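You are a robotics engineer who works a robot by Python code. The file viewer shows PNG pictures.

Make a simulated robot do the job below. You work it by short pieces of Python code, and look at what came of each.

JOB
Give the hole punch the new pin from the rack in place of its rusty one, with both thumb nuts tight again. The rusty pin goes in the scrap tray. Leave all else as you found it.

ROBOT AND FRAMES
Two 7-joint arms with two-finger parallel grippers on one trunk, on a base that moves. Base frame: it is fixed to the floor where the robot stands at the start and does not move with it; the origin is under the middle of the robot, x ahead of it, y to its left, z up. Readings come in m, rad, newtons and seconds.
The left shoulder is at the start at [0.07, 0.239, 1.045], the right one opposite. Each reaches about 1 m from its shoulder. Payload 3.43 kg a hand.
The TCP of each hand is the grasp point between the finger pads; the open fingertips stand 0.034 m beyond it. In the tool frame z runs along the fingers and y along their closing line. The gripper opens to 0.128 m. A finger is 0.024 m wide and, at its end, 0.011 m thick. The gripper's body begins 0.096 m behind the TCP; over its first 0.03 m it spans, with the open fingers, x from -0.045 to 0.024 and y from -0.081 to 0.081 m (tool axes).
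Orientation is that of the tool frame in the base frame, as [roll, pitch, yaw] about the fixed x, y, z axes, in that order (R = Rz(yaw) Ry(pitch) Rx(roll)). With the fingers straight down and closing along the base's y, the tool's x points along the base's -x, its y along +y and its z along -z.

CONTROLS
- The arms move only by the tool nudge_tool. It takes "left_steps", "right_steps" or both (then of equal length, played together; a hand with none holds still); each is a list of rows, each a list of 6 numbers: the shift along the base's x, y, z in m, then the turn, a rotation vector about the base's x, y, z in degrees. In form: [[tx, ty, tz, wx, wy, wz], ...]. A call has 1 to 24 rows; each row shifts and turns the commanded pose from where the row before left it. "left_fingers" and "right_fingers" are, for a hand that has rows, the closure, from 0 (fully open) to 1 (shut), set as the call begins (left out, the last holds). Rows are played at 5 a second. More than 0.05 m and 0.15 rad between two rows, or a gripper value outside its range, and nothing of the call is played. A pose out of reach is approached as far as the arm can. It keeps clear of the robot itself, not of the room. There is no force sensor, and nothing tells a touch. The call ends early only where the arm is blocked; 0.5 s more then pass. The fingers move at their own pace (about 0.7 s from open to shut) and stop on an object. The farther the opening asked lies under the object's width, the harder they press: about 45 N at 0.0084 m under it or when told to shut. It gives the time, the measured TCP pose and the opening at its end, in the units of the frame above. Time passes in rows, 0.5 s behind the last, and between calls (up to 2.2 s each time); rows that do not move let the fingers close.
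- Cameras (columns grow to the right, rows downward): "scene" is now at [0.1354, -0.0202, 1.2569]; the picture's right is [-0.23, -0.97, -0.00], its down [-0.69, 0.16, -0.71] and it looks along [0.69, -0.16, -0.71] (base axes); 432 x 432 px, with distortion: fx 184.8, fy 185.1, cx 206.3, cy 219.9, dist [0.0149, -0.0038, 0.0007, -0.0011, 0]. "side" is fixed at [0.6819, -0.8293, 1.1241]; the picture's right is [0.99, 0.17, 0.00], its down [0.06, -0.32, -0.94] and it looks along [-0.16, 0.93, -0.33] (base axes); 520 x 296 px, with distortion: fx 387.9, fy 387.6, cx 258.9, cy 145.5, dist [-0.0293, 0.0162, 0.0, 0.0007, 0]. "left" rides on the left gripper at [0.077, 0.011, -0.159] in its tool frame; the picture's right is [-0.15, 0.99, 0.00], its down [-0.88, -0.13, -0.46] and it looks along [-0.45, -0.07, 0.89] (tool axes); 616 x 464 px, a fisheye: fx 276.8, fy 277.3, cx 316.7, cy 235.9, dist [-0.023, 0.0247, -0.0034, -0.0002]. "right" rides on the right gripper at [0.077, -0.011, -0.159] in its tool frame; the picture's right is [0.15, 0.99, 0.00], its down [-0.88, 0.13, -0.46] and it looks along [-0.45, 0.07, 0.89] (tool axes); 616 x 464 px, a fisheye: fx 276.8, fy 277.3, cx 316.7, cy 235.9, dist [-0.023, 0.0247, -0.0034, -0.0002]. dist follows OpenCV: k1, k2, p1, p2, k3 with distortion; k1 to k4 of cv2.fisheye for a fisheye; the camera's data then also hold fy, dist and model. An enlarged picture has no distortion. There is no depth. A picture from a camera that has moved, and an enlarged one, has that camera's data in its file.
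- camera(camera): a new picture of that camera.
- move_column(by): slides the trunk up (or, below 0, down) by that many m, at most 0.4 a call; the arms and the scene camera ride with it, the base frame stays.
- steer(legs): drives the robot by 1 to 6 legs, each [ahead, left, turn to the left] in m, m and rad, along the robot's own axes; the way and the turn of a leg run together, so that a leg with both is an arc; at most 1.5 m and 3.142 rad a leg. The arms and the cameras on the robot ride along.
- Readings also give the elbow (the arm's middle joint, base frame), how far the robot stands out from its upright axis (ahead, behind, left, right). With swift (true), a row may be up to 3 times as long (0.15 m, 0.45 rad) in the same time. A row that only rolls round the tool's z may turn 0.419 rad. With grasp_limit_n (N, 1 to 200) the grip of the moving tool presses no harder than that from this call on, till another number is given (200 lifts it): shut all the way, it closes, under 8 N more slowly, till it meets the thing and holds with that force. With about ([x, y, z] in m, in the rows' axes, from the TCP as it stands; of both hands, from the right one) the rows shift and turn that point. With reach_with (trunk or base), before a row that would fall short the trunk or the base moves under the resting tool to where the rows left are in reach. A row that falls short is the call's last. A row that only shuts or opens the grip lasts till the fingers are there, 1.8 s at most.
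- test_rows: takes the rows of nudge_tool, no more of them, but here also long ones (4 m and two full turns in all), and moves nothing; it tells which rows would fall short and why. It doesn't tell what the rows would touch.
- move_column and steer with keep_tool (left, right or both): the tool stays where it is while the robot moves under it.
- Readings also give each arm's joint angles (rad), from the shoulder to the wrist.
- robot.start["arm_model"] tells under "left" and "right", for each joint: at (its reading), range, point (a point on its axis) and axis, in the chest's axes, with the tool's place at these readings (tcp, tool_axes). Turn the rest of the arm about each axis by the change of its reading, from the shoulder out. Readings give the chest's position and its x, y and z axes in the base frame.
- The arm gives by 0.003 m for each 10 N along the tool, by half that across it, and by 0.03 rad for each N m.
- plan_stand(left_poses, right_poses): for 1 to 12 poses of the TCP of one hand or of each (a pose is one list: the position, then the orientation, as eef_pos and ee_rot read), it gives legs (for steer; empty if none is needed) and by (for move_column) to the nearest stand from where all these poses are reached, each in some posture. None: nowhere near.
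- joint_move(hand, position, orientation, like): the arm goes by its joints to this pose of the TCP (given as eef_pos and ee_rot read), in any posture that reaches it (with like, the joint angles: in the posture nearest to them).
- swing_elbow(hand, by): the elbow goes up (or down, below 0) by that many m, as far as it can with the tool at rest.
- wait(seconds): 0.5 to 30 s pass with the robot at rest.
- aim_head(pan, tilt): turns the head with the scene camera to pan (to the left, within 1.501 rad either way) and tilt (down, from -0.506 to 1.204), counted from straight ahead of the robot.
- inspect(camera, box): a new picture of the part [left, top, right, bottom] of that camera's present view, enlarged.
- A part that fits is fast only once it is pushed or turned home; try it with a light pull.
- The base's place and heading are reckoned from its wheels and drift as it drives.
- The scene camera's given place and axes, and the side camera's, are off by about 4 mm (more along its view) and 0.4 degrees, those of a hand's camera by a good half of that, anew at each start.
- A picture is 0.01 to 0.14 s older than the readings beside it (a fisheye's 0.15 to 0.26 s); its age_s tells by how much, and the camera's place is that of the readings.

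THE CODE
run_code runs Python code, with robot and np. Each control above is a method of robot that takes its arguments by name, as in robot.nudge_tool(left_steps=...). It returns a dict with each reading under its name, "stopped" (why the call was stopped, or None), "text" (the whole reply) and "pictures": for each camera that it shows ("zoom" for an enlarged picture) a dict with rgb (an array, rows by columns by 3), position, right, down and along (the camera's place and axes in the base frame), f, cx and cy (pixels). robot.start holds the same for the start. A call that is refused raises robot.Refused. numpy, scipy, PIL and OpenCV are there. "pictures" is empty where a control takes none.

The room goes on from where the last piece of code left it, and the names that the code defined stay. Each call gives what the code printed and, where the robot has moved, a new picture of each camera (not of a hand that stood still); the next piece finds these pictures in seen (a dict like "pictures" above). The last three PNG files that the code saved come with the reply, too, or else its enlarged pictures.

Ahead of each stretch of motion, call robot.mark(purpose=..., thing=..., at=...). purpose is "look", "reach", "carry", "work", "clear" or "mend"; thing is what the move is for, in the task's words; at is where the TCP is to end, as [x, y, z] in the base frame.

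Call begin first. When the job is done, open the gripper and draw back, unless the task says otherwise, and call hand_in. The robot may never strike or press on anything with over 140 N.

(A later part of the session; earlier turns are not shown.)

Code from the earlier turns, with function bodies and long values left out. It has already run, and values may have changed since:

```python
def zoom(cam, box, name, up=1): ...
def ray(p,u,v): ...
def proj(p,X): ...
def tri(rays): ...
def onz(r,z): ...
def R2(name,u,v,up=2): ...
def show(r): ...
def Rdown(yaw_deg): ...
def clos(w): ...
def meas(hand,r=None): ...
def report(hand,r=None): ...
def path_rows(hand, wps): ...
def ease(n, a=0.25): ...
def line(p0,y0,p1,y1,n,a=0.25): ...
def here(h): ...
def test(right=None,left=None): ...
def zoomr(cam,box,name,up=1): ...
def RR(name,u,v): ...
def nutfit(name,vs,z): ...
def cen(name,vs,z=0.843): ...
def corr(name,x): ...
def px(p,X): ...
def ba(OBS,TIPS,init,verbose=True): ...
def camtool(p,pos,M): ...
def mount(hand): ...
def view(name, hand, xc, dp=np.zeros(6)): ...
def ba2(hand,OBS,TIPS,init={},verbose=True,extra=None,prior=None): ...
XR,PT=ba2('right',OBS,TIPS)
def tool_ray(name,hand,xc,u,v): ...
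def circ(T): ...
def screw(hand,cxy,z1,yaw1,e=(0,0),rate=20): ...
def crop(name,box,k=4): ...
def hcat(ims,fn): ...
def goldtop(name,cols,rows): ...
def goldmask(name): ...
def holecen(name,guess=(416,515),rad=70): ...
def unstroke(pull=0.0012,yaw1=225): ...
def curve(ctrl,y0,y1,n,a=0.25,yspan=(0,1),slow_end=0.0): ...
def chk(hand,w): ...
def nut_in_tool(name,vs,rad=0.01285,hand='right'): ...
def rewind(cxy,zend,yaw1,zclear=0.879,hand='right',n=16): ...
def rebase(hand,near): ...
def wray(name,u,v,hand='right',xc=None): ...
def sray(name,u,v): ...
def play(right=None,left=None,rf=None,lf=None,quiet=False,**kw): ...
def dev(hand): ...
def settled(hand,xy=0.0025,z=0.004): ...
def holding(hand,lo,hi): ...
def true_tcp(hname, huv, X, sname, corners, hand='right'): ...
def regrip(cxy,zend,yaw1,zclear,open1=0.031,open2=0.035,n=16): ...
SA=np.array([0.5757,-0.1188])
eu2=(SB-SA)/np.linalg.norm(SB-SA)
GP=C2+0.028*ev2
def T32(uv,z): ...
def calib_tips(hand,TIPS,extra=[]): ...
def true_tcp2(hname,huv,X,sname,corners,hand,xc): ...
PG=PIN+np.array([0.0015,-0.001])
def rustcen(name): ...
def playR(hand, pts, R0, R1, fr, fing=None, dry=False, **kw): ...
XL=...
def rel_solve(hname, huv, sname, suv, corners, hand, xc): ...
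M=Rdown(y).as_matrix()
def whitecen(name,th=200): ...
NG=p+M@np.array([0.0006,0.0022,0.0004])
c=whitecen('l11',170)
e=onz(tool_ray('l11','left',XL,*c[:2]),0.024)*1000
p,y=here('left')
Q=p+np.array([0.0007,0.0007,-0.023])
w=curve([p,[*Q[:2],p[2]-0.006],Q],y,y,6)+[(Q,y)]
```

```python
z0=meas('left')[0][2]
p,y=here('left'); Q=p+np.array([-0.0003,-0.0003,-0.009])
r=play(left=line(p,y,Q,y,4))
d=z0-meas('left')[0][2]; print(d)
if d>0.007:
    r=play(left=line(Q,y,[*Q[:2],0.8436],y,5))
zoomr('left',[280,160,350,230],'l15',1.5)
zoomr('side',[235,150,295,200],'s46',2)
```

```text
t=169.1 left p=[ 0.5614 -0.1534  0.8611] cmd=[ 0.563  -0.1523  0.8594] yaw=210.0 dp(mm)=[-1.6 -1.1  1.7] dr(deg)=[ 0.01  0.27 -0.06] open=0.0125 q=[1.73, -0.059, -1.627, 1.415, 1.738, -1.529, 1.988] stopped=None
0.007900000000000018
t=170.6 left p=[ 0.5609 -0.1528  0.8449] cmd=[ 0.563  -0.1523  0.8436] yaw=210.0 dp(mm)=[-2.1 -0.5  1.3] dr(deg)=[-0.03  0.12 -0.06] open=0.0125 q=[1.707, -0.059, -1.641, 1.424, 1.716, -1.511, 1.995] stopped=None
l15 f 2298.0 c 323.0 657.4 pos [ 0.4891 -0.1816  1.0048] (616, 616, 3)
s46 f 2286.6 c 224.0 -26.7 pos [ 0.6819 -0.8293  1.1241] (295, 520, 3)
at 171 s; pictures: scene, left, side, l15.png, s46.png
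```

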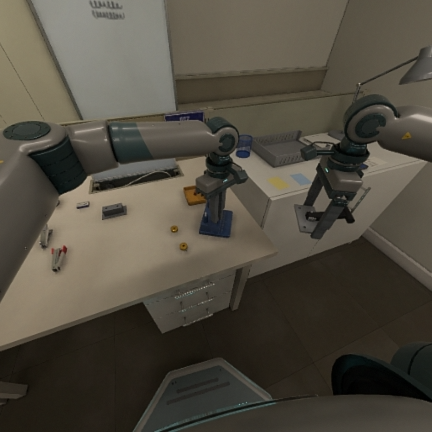

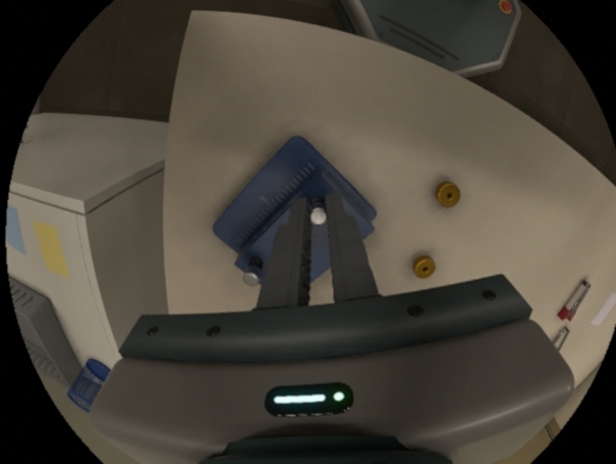

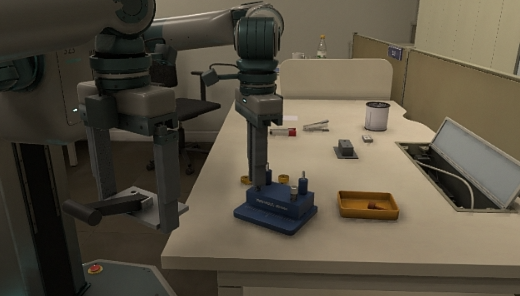

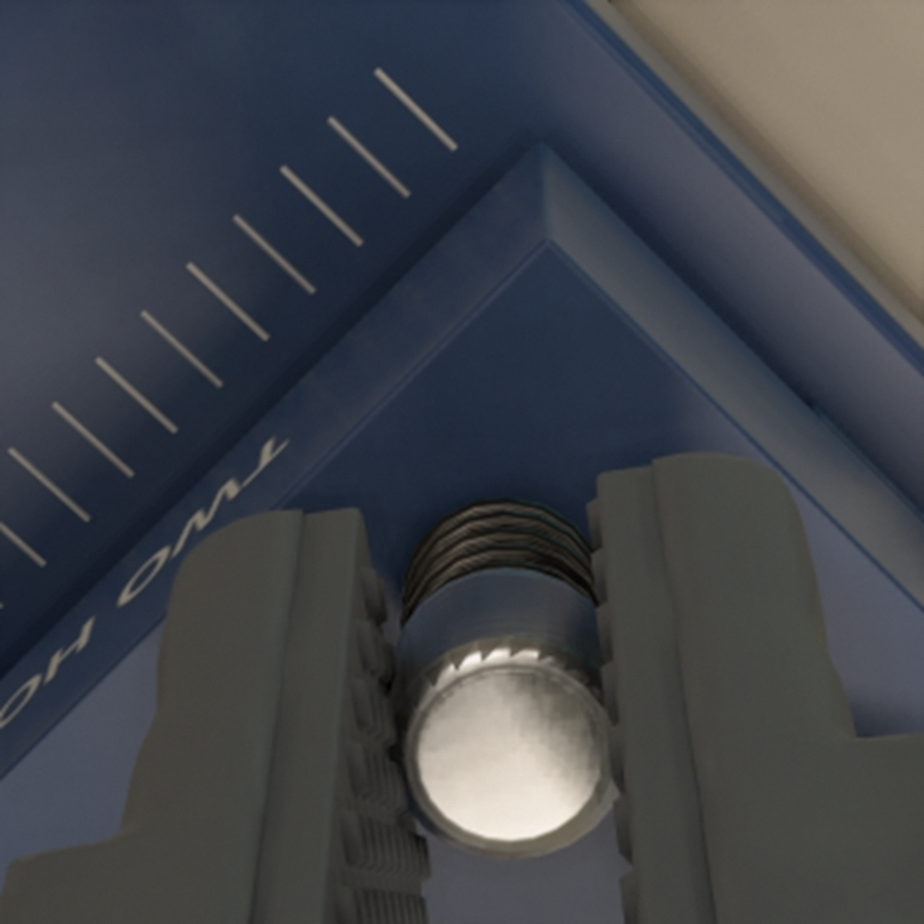

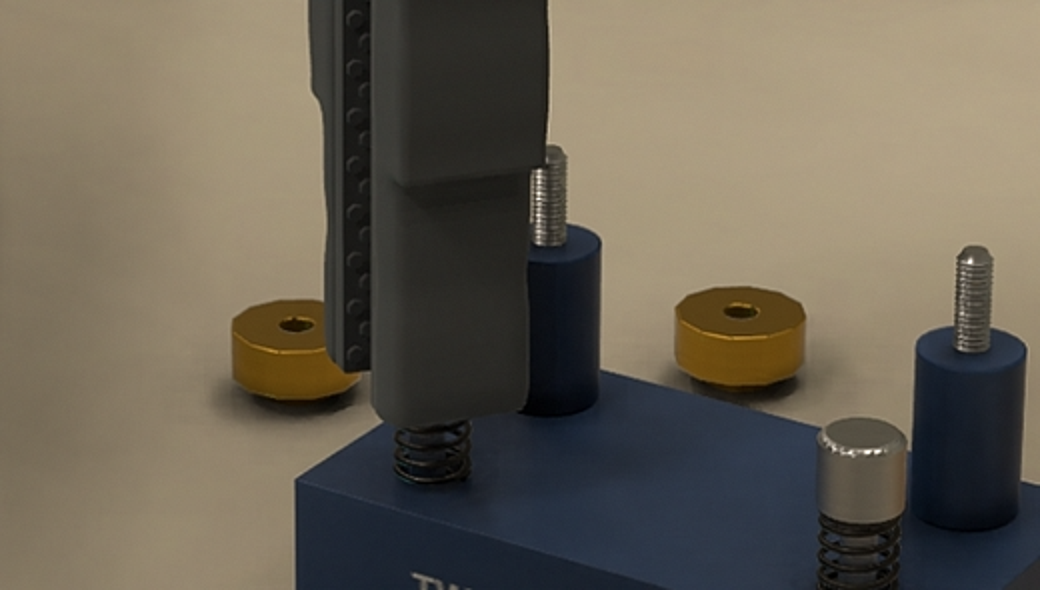

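```python
PARK=np.array([0.60,0.26,0.95])
robot.mark(purpose='clear',thing='new pin',at=list(PARK))
p,y=here('left')
r=play(left=[(p,y),(p,y)]+line(p,y,p+[0,0,0.045],y,5),lf=clos(0.027))
zoomr('side',[235,150,315,205],'s47',2)
zoomr('left',[230,150,380,290],'l16',1.5)
```

```text
t=172.7 left p=[ 0.561  -0.1528  0.8893] cmd=[ 0.563  -0.1523  0.8886] yaw=210.0 dp(mm)=[-2.  -0.5  0.7] dr(deg)=[ 0.01  0.27 -0.06] open=0.0275 q=[1.777, -0.063, -1.607, 1.396, 1.78, -1.557, 1.974] stopped=None
s47 f 2078.3 c 173.6 -24.3 pos [ 0.6819 -0.8293  1.1241] (295, 520, 3)
l16 f 1065.8 c 358.7 376.0 pos [ 0.4905 -0.1822  1.0494] (616, 616, 3)
at 173 s; pictures: scene, left, side, s47.png, l16.png
```

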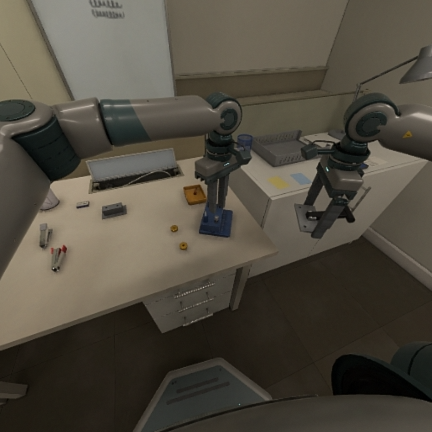

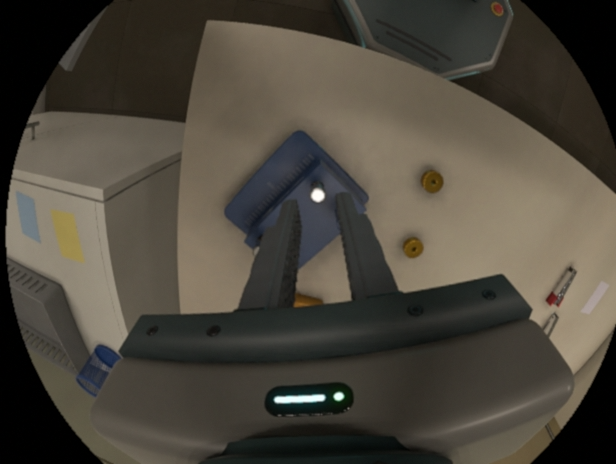

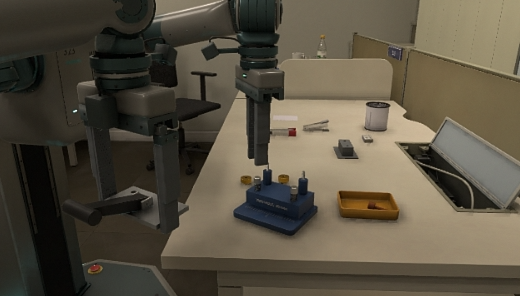

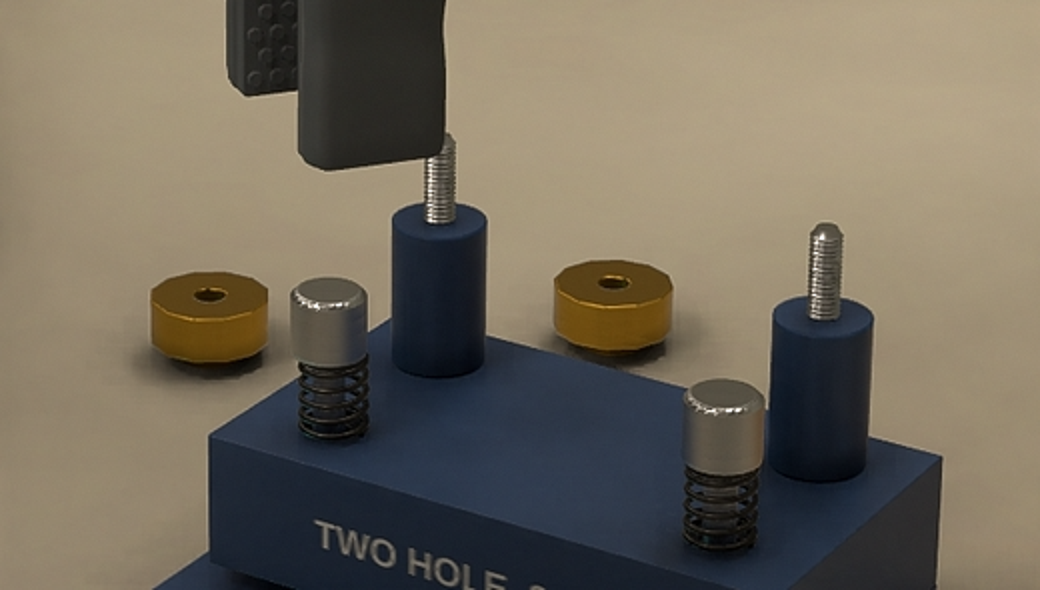

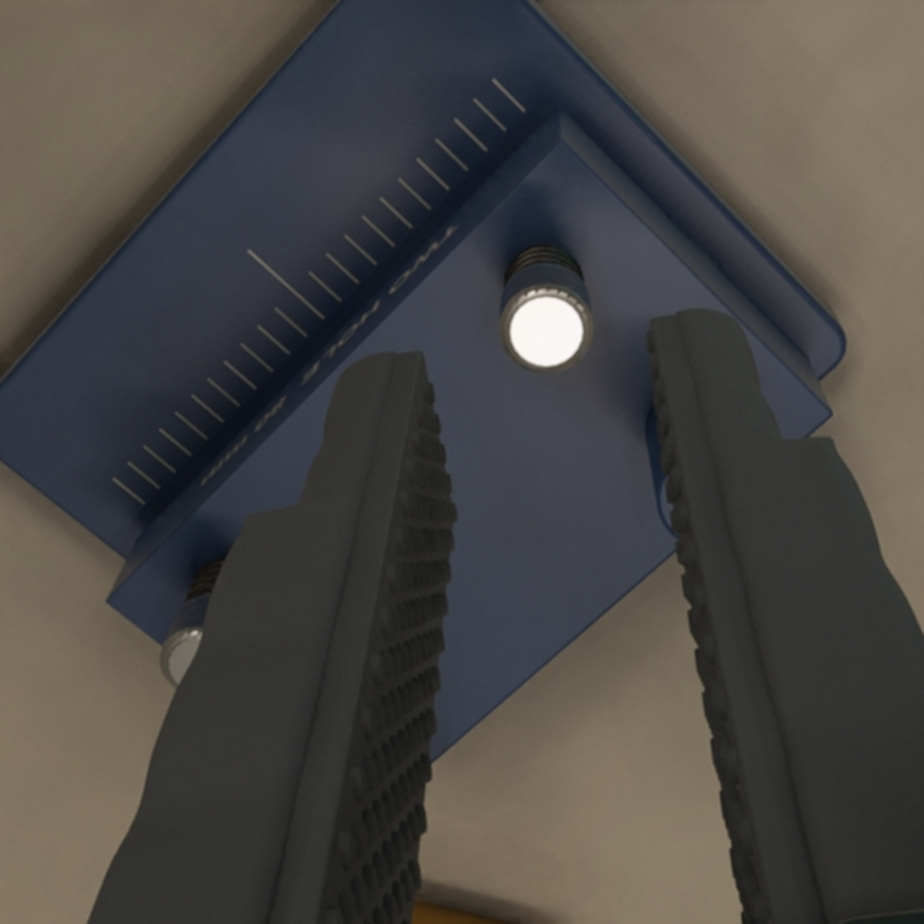

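```python
robot.mark(purpose='carry',thing='top plate with the lever',at=[*GP,0.849])
p,y=here('left'); wl=curve([p,p+[0,0.01,0.03],[0.58,0.05,0.945],PARK],y,y,17)
p,y=here('right'); wr=[(p,y)]*3+curve([p,[GP[0]-0.02,GP[1]-0.03,0.897],[*GP,0.89],[*GP,0.872]],y,y,17); wr+=[wr[-1]]
wl+=[wl[-1]]*(len(wr)-len(wl)); chk('left',wl); chk('right',wr)
print(np.round([np.linalg.norm(a[0][:2]-b[0][:2]) for a,b in zip(wr,wl)],3))
r=play(right=wr,left=wl,lf=0.0)
zoomr('right',[215,130,415,280],'r35',1.5)
zoomr('side',[235,135,335,205],'s48',2)
sc=robot.camera(camera='scene')['pictures']['scene']; uv=proj(sc,[*SA,0.84])[0]
zoomr('scene',[int(uv[0])-14,int(uv[1])-20,int(uv[0])+22,int(uv[1])+16],'s49',2)
```

```text
21 max step 0.0358 max turn 0.0
21 max step 0.0252 max turn 0.0
[0.28  0.289 0.305 0.322 0.339 0.356 0.372 0.388 0.402 0.415 0.426 0.434
 0.441 0.444 0.445 0.441 0.434 0.424 0.421 0.421 0.421]
t=177.7 right p=[ 0.6007 -0.1612  0.8734] cmd=[ 0.601  -0.1606  0.872 ] yaw=66.4 dp(mm)=[-0.3 -0.6  1.4] dr(deg)=[-0.01 -0.03 -0.17] open=0.1116 q=[1.747, 0.611, -1.63, 1.784, -1.426, 1.58, 0.012] stopped=None
t=177.7 left p=[0.5978 0.2603 0.9529] cmd=[0.6  0.26 0.95] yaw=210.0 dp(mm)=[-2.2  0.3  2.9] dr(deg)=[ 0.12  0.2  -0.17] open=0.1276 q=[1.84, 0.782, -1.555, 1.751, 1.796, -1.738, 1.51] stopped=None
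r35 f 768.7 c 313.6 406.2 pos [ 0.6201 -0.0862  1.0331] (616, 616, 3)
s48 f 1632.5 c 149.9 44.3 pos [ 0.6819 -0.8293  1.1241] (295, 520, 3)
s49 f 2216.0 c 183.3 346.2 pos [ 0.1362 -0.0184  1.254 ] (432, 432, 3)
at 178 s; pictures: scene, right, left, side, r35.png, s48.png, s49.png
```

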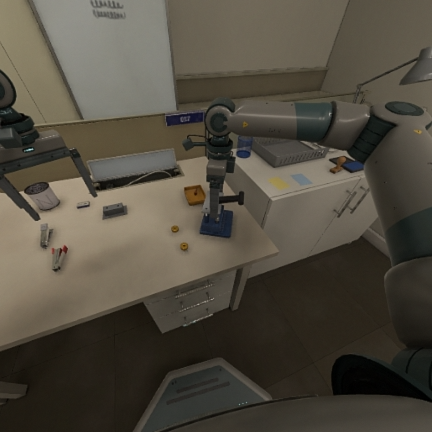

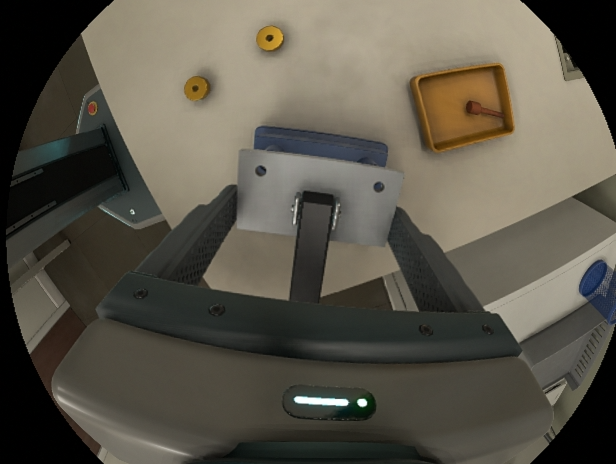

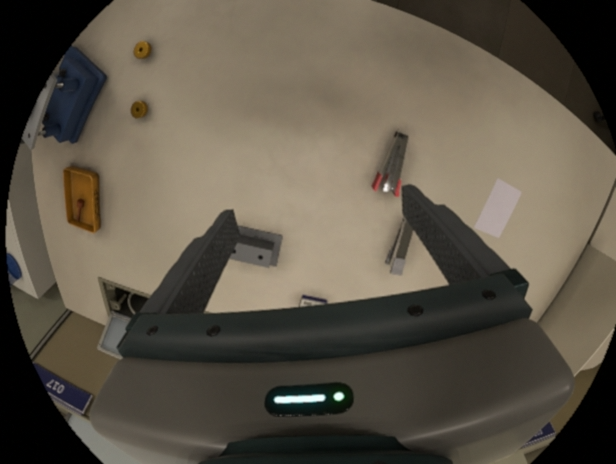

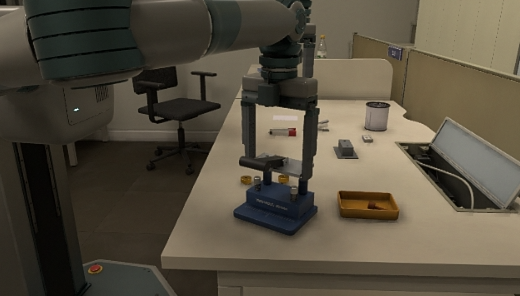

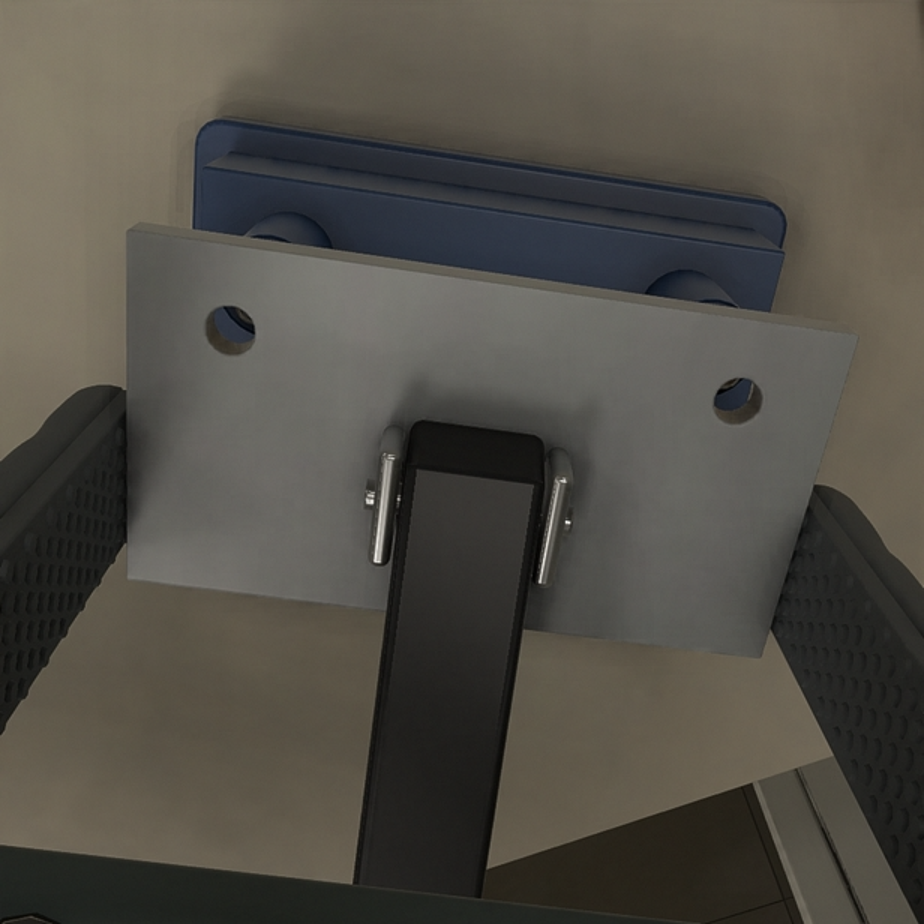

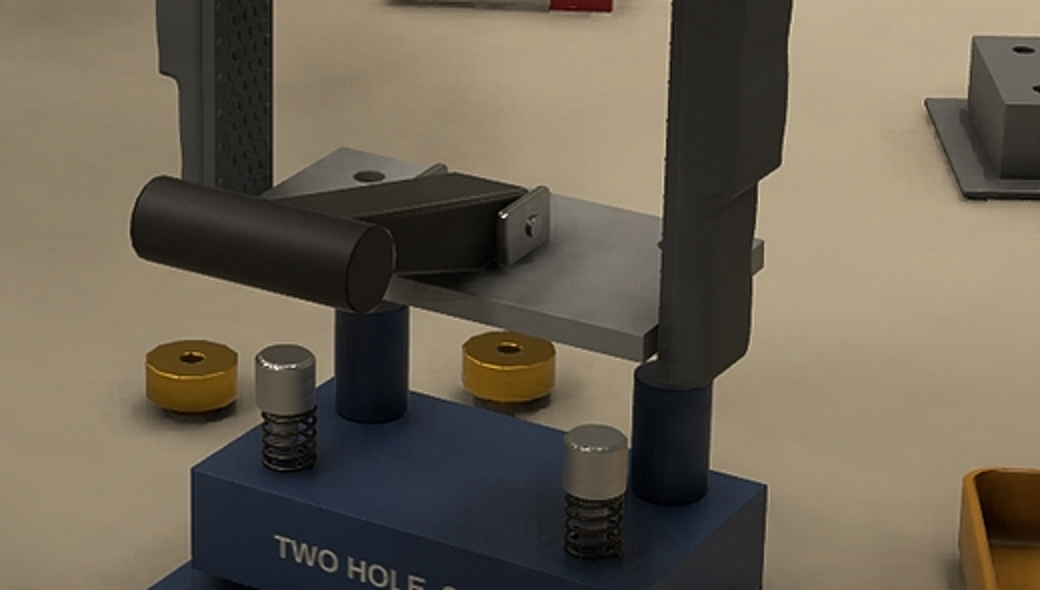

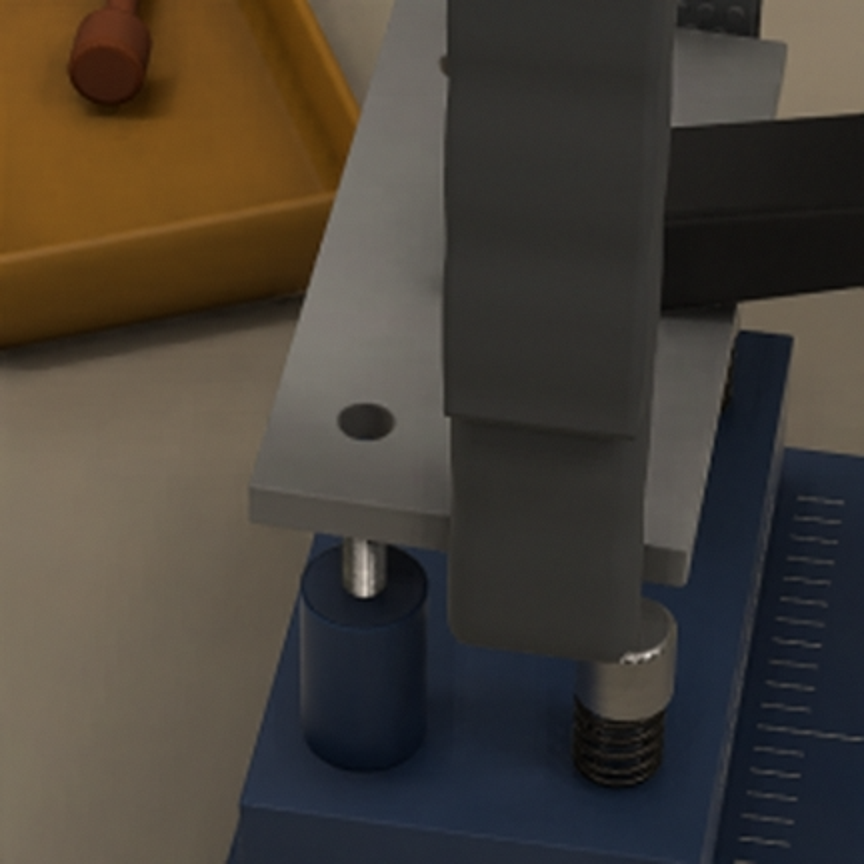

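```python
z0=meas('right')[0][2]
p,y=here('right'); Q=p+np.array([0.0005,0.0002,-0.013])
r=play(right=line(p,y,Q,y,5))
d=z0-meas('right')[0][2]; print(d)
if d>0.0105:
    r=play(right=line(Q,y,[*Q[:2],0.8485],y,4))
zoomr('right',[215,130,415,280],'r36',1.5)
zoomr('side',[235,135,335,205],'s50',2)
```

```text
t=179.2 right p=[ 0.6001 -0.1607  0.8608] cmd=[ 0.6015 -0.1604  0.859 ] yaw=66.4 dp(mm)=[-1.4 -0.3  1.8] dr(deg)=[-0.01 -0.03 -0.17] open=0.1116 q=[1.726, 0.613, -1.637, 1.789, -1.445, 1.564, 0.016] stopped=None
0.012599999999999945
t=180.3 right p=[ 0.6005 -0.1607  0.8503] cmd=[ 0.6015 -0.1604  0.8485] yaw=66.4 dp(mm)=[-1.  -0.3  1.8] dr(deg)=[-0.01 -0.03 -0.17] open=0.1116 q=[1.712, 0.613, -1.642, 1.792, -1.459, 1.552, 0.017] stopped=None
r36 f 768.7 c 313.6 406.2 pos [ 0.6197 -0.0859  1.0099] (616, 616, 3)
s50 f 1632.5 c 149.9 44.3 pos [ 0.6819 -0.8293  1.1241] (295, 520, 3)
at 180 s; pictures: scene, right, side, r36.png, s50.png
```

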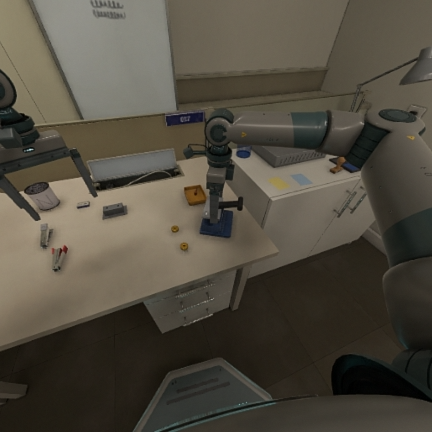

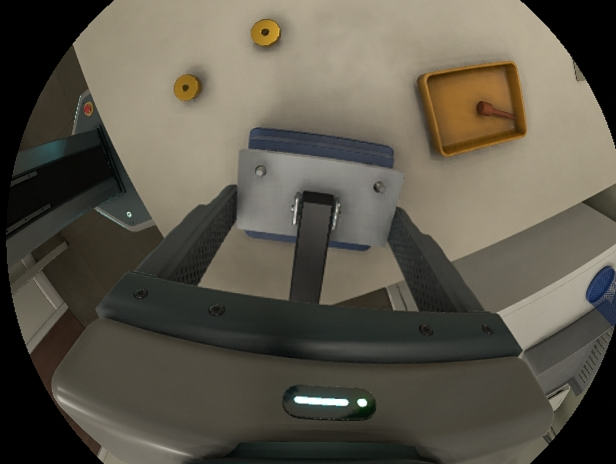

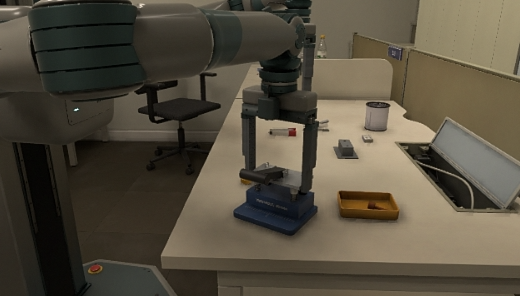

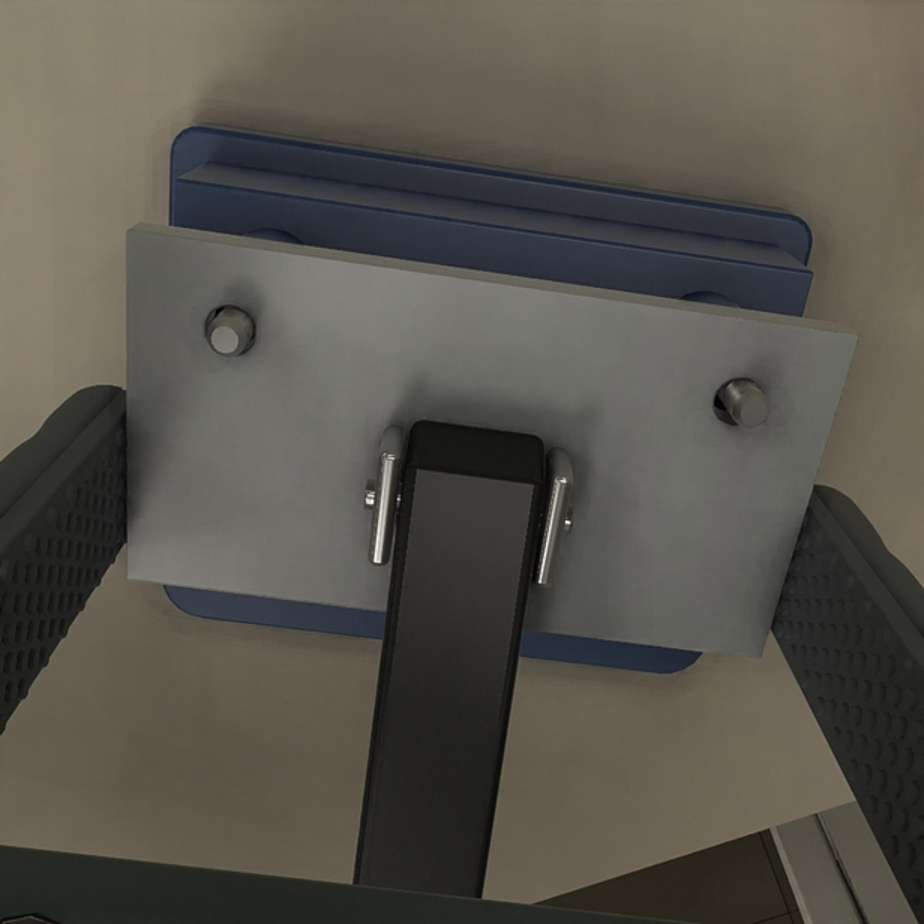

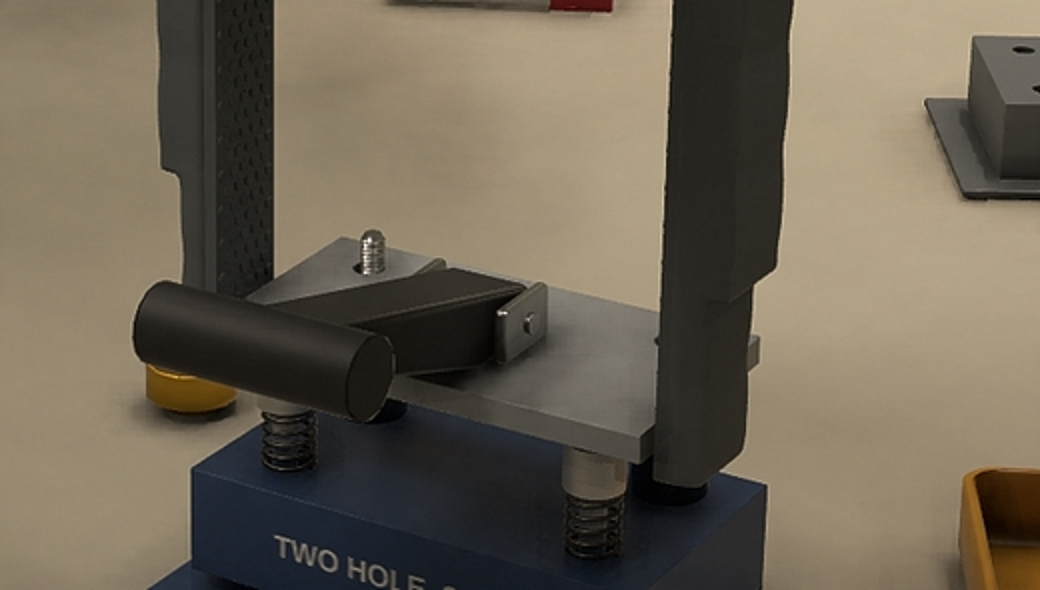

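```python
p,y=here('right'); Q=p+np.array([*(0.0007*eu2),-0.0015])
r=play(right=line(p,y,Q,y,2))
zoomr('right',[160,10,300,120],'r37',1.5)
print(tri([sray('s47',614,283),wray('r16',413,524)]), tri([sray('s47',210,295),wray('r31',415,526)]))
robot.mark(purpose='clear',thing='top plate with the lever',at=list(Q+[0,0,0.045]))
r=play(right=[(Q,y),(Q,y)]+line(Q,y,Q+[0,0,0.045],y,5),rf=0.0)
zoomr('side',[235,135,335,205],'s51',2)
zoomr('right',[215,130,415,280],'r38',1.5)
```

```text
t=180.8 right p=[ 0.6015 -0.1607  0.8494] cmd=[ 0.6021 -0.1607  0.847 ] yaw=66.4 dp(mm)=[-0.6 -0.   2.4] dr(deg)=[ 0.04  0.08 -0.17] open=0.1116 q=[1.71, 0.611, -1.644, 1.787, -1.459, 1.552, 0.014] stopped=None
r37 f 754.9 c 663.3 952.7 pos [ 0.6223 -0.0855  1.0094] (616, 616, 3)
(array([ 0.5916, -0.0136,  0.7653]), array([0.0064, 0.0064])) (array([ 0.5138, -0.0298,  0.7625]), array([0.001, 0.001]))
t=182.9 right p=[ 0.6008 -0.1608  0.8931] cmd=[ 0.6021 -0.1607  0.892 ] yaw=66.4 dp(mm)=[-1.3 -0.1  1.1] dr(deg)=[-0.1   0.33 -0.22] open=0.1272 q=[1.766, 0.606, -1.606, 1.766, -1.4, 1.613, 0.005] stopped=None
s51 f 1632.5 c 149.9 44.3 pos [ 0.6819 -0.8293  1.1241] (295, 520, 3)
r38 f 768.7 c 313.6 406.2 pos [ 0.6211 -0.0848  1.0542] (616, 616, 3)
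at 183 s; pictures: scene, right, side, r37.png, s51.png, r38.png
```

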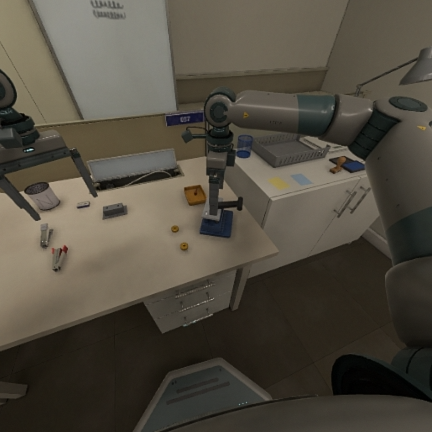

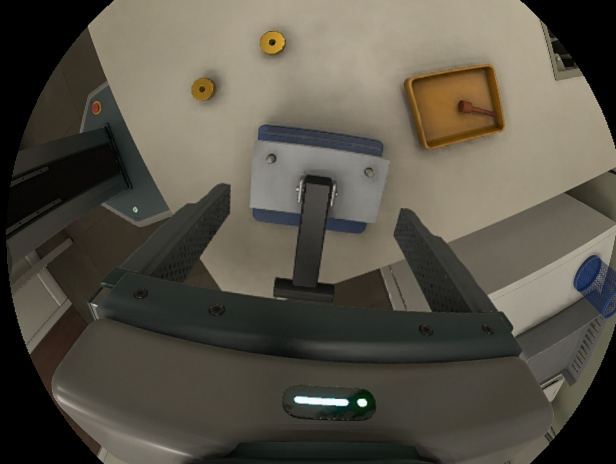

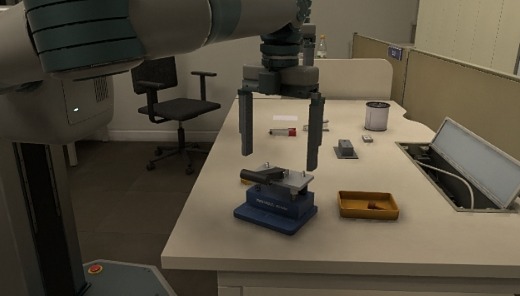

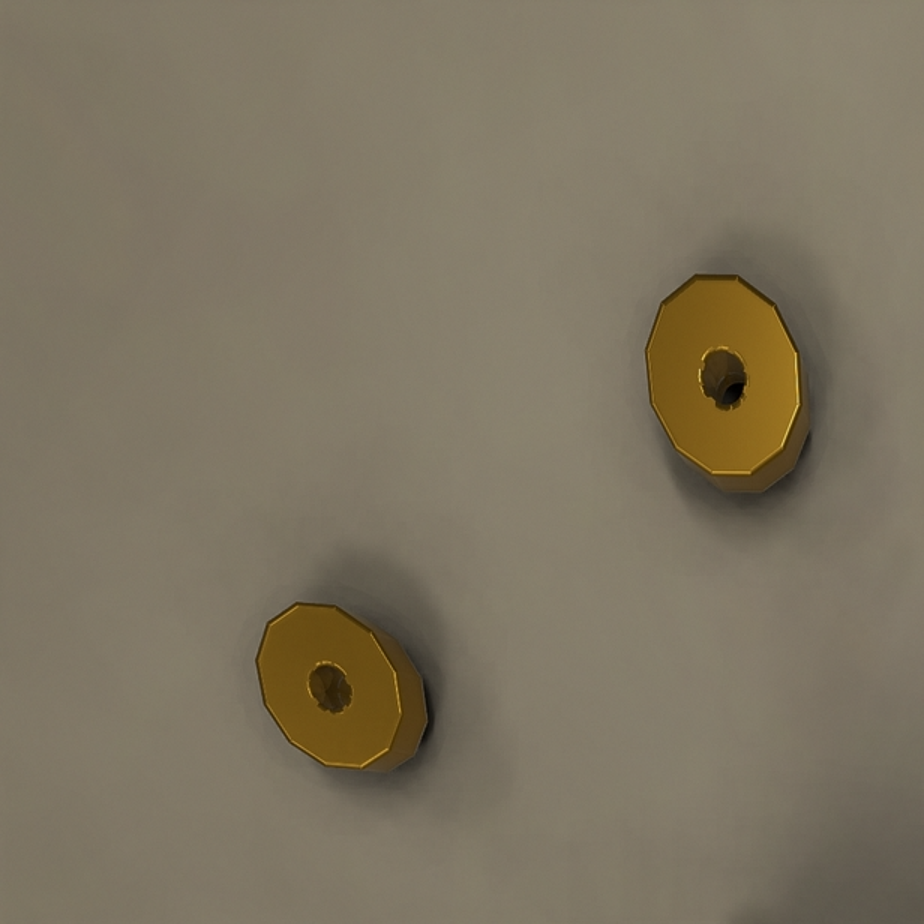

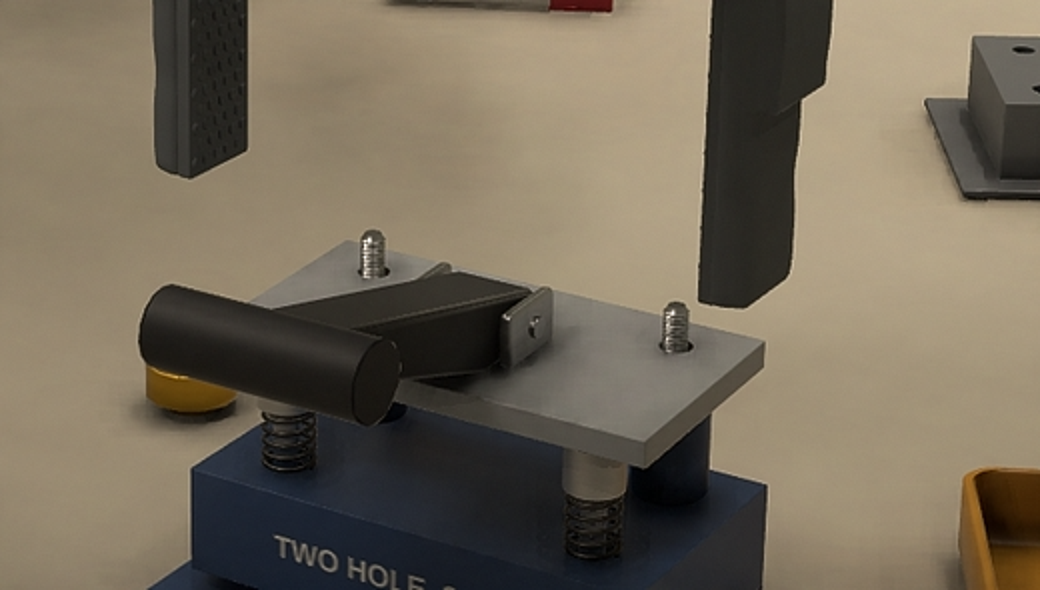

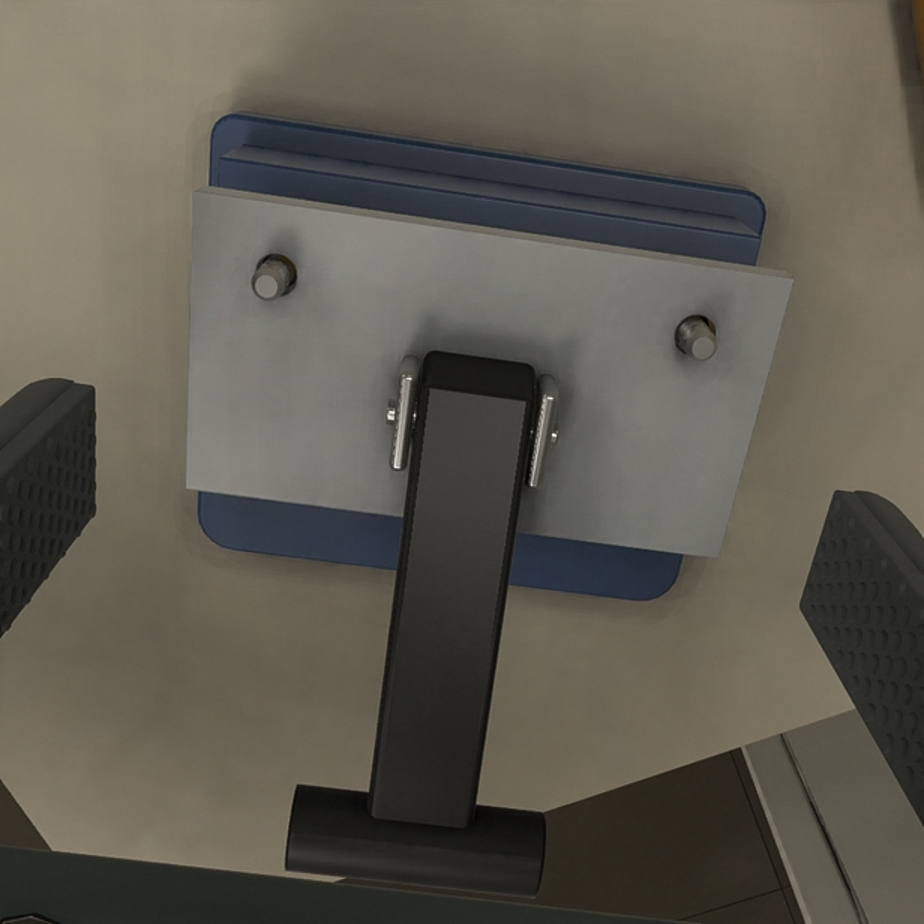

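```python
XB,res=tri([sray('s47',614,283),wray('r37',724,377)]); XA2,res2=tri([sray('s47',210,295),wray('r37',330,686)]); print(XB,res,XA2,res2)
vNB=[(696,275),(738,276),(776,306),(799,352),(801,404),(784,448),(752,473),(712,472),(675,445),(651,401),(646,348),(663,303)]
vNA=[(296,603),(333,606),(371,631),(396,671),(401,714),(389,750),(362,767),(325,763),(290,739),(265,700),(256,660),(268,622)]
def flats(name,vs,z):
    X=np.array([onz(wray(name,*v),z) for v in vs]);c=X.mean(0)
    a=np.arctan2(X[:,1]-c[1],X[:,0]-c[0]);return c,np.linalg.norm(X-c,axis=1).mean(),(np.degrees(np.angle(np.exp(12j*a).mean()))/12+15)%30
print(flats('r37',vNB,0.7625),flats('r37',vNA,0.7625))
print(tri([wray('r38',266,287),sray('s51',372,232)]),tri([wray('r38',703,348),sray('s51',676,305)]))
```

```text
[ 0.5982 -0.0104  0.7629] [0.0007 0.0007] [ 0.5142 -0.0313  0.7625] [0.0012 0.0012]
(array([ 0.5989, -0.0102,  0.7625]), np.float64(0.012581551864784372), np.float64(14.076455529923447)) (array([ 0.5154, -0.0315,  0.7625]), np.float64(0.012492820590061035), np.float64(10.936181161940517))
(array([ 0.576 , -0.1191,  0.8385]), array([0.0008, 0.0008])) (array([ 0.6496, -0.1505,  0.8385]), array([0.001, 0.001]))
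at 183 s; pictures: none, as the robot has not moved
```

```python
DB=np.array([0.5992,-0.0103]); ZD=0.7852
robot.mark(purpose='reach',thing='far thumb nut',at=[*DB,ZD])
p,y=here('right')
w=curve([p,[0.601,-0.10,0.90],[*DB,0.885],[*DB,0.803]],y,134,15,yspan=(0,0.8)); w+=[w[-1]]; chk('right',w)
r=play(right=w,rf=clos(0.038))
zoomr('right',[270,160,370,260],'r39',1.5)
zoomr('side',[258,150,308,190],'s52',2)
```

```text
16 max step 0.0203 max turn 7.0
t=187.1 right p=[ 0.5996 -0.0099  0.8061] cmd=[ 0.5992 -0.0103  0.803 ] yaw=134.0 dp(mm)=[0.4 0.4 3.1] dr(deg)=[-0.19 -0.05 -0.27] open=0.0375 q=[1.607, 0.293, -1.627, 1.646, -1.541, 1.524, -0.986] stopped=None
r39 f 1641.4 c 287.0 469.2 pos [0.5376 0.0378 0.9653] (616, 616, 3)
s52 f 2859.4 c 82.3 -33.4 pos [ 0.6819 -0.8293  1.1241] (295, 520, 3)
at 187 s; pictures: scene, right, side, r39.png, s52.png
```

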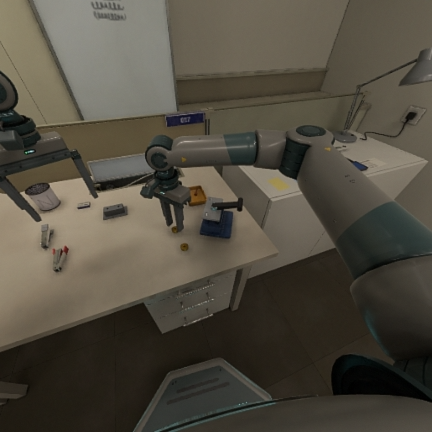

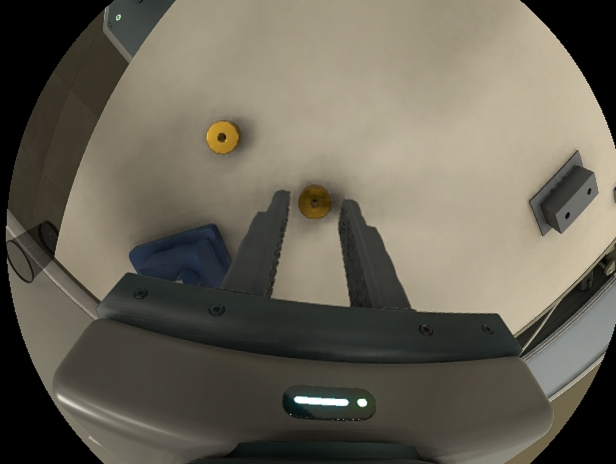

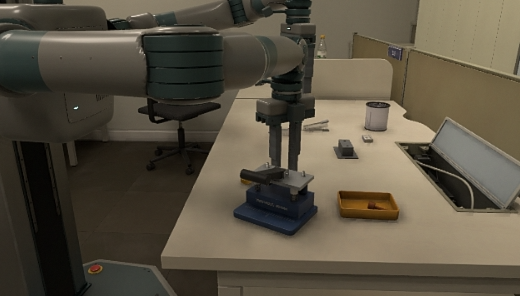

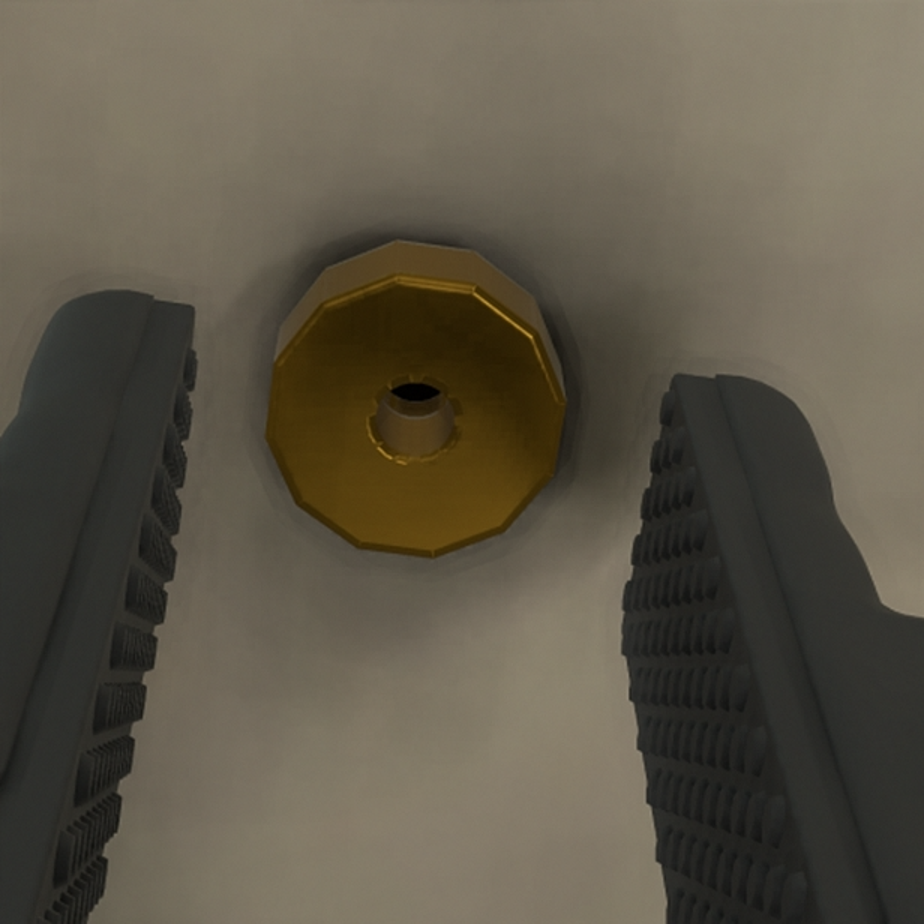

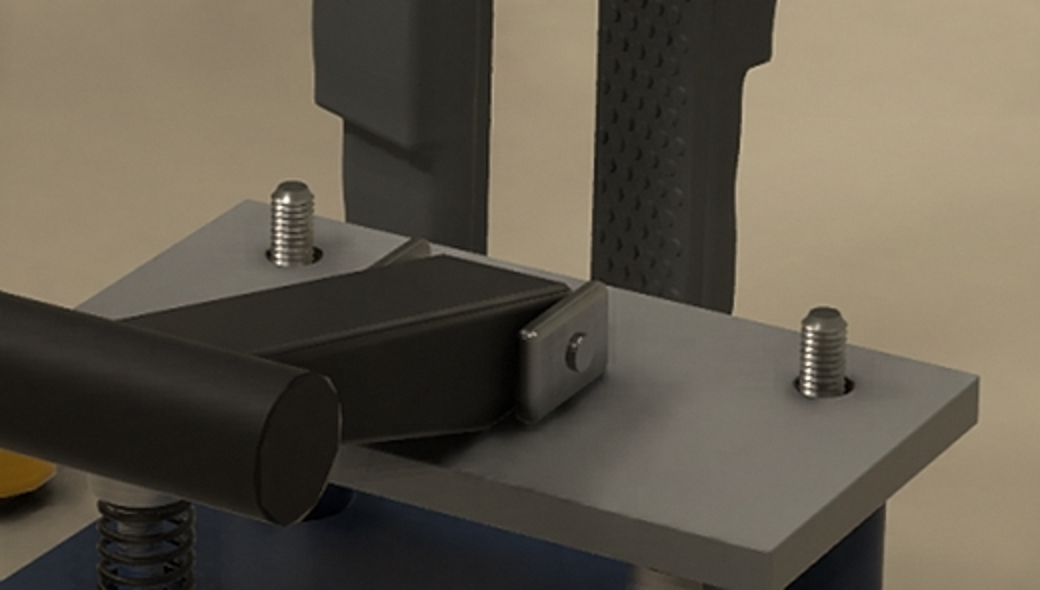

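```python
e=onz(tool_ray('r39','right',XR,416,419),0.0433); print(e*1000, onz(tool_ray('r39','right',XR,415,520),0.0233)*1000)
p,y=here('right'); Q=p+Rdown(y).apply([e[0],e[1],0.0195])
r=play(right=line(p,y,Q,y,4)+[(Q,y)])
zoomr('right',[270,160,370,260],'r40',1.5)
r=play(right=[here('right')],rf=1.0); holding('right',0.021,0.027)
zoomr('right',[270,160,370,260],'r41',1.5)
```

```text
[ 1.4444 -0.1527 43.3   ] [ 0.4682 -0.1105 23.3   ]
t=188.4 right p=[ 0.5979 -0.0103  0.7856] cmd=[ 0.5981 -0.0094  0.7835] yaw=134.0 dp(mm)=[-0.2 -0.9  2.1] dr(deg)=[-0.19 -0.05 -0.27] open=0.0375 q=[1.581, 0.29, -1.642, 1.646, -1.569, 1.503, -0.979] stopped=None
r40 f 1641.4 c 287.0 469.2 pos [0.5365 0.0395 0.9445] (616, 616, 3)
t=188.9 right p=[ 0.5977 -0.0102  0.7854] cmd=[ 0.5981 -0.0094  0.7835] yaw=134.0 dp(mm)=[-0.4 -0.8  1.9] dr(deg)=[-0.27  0.11  0.3 ] open=0.023 q=[1.581, 0.29, -1.642, 1.646, -1.569, 1.504, -0.988] stopped=None
r41 f 1641.4 c 287.0 469.2 pos [0.5362 0.0376 0.945 ] (616, 616, 3)
at 189 s; pictures: scene, right, side, r40.png, r41.png
```

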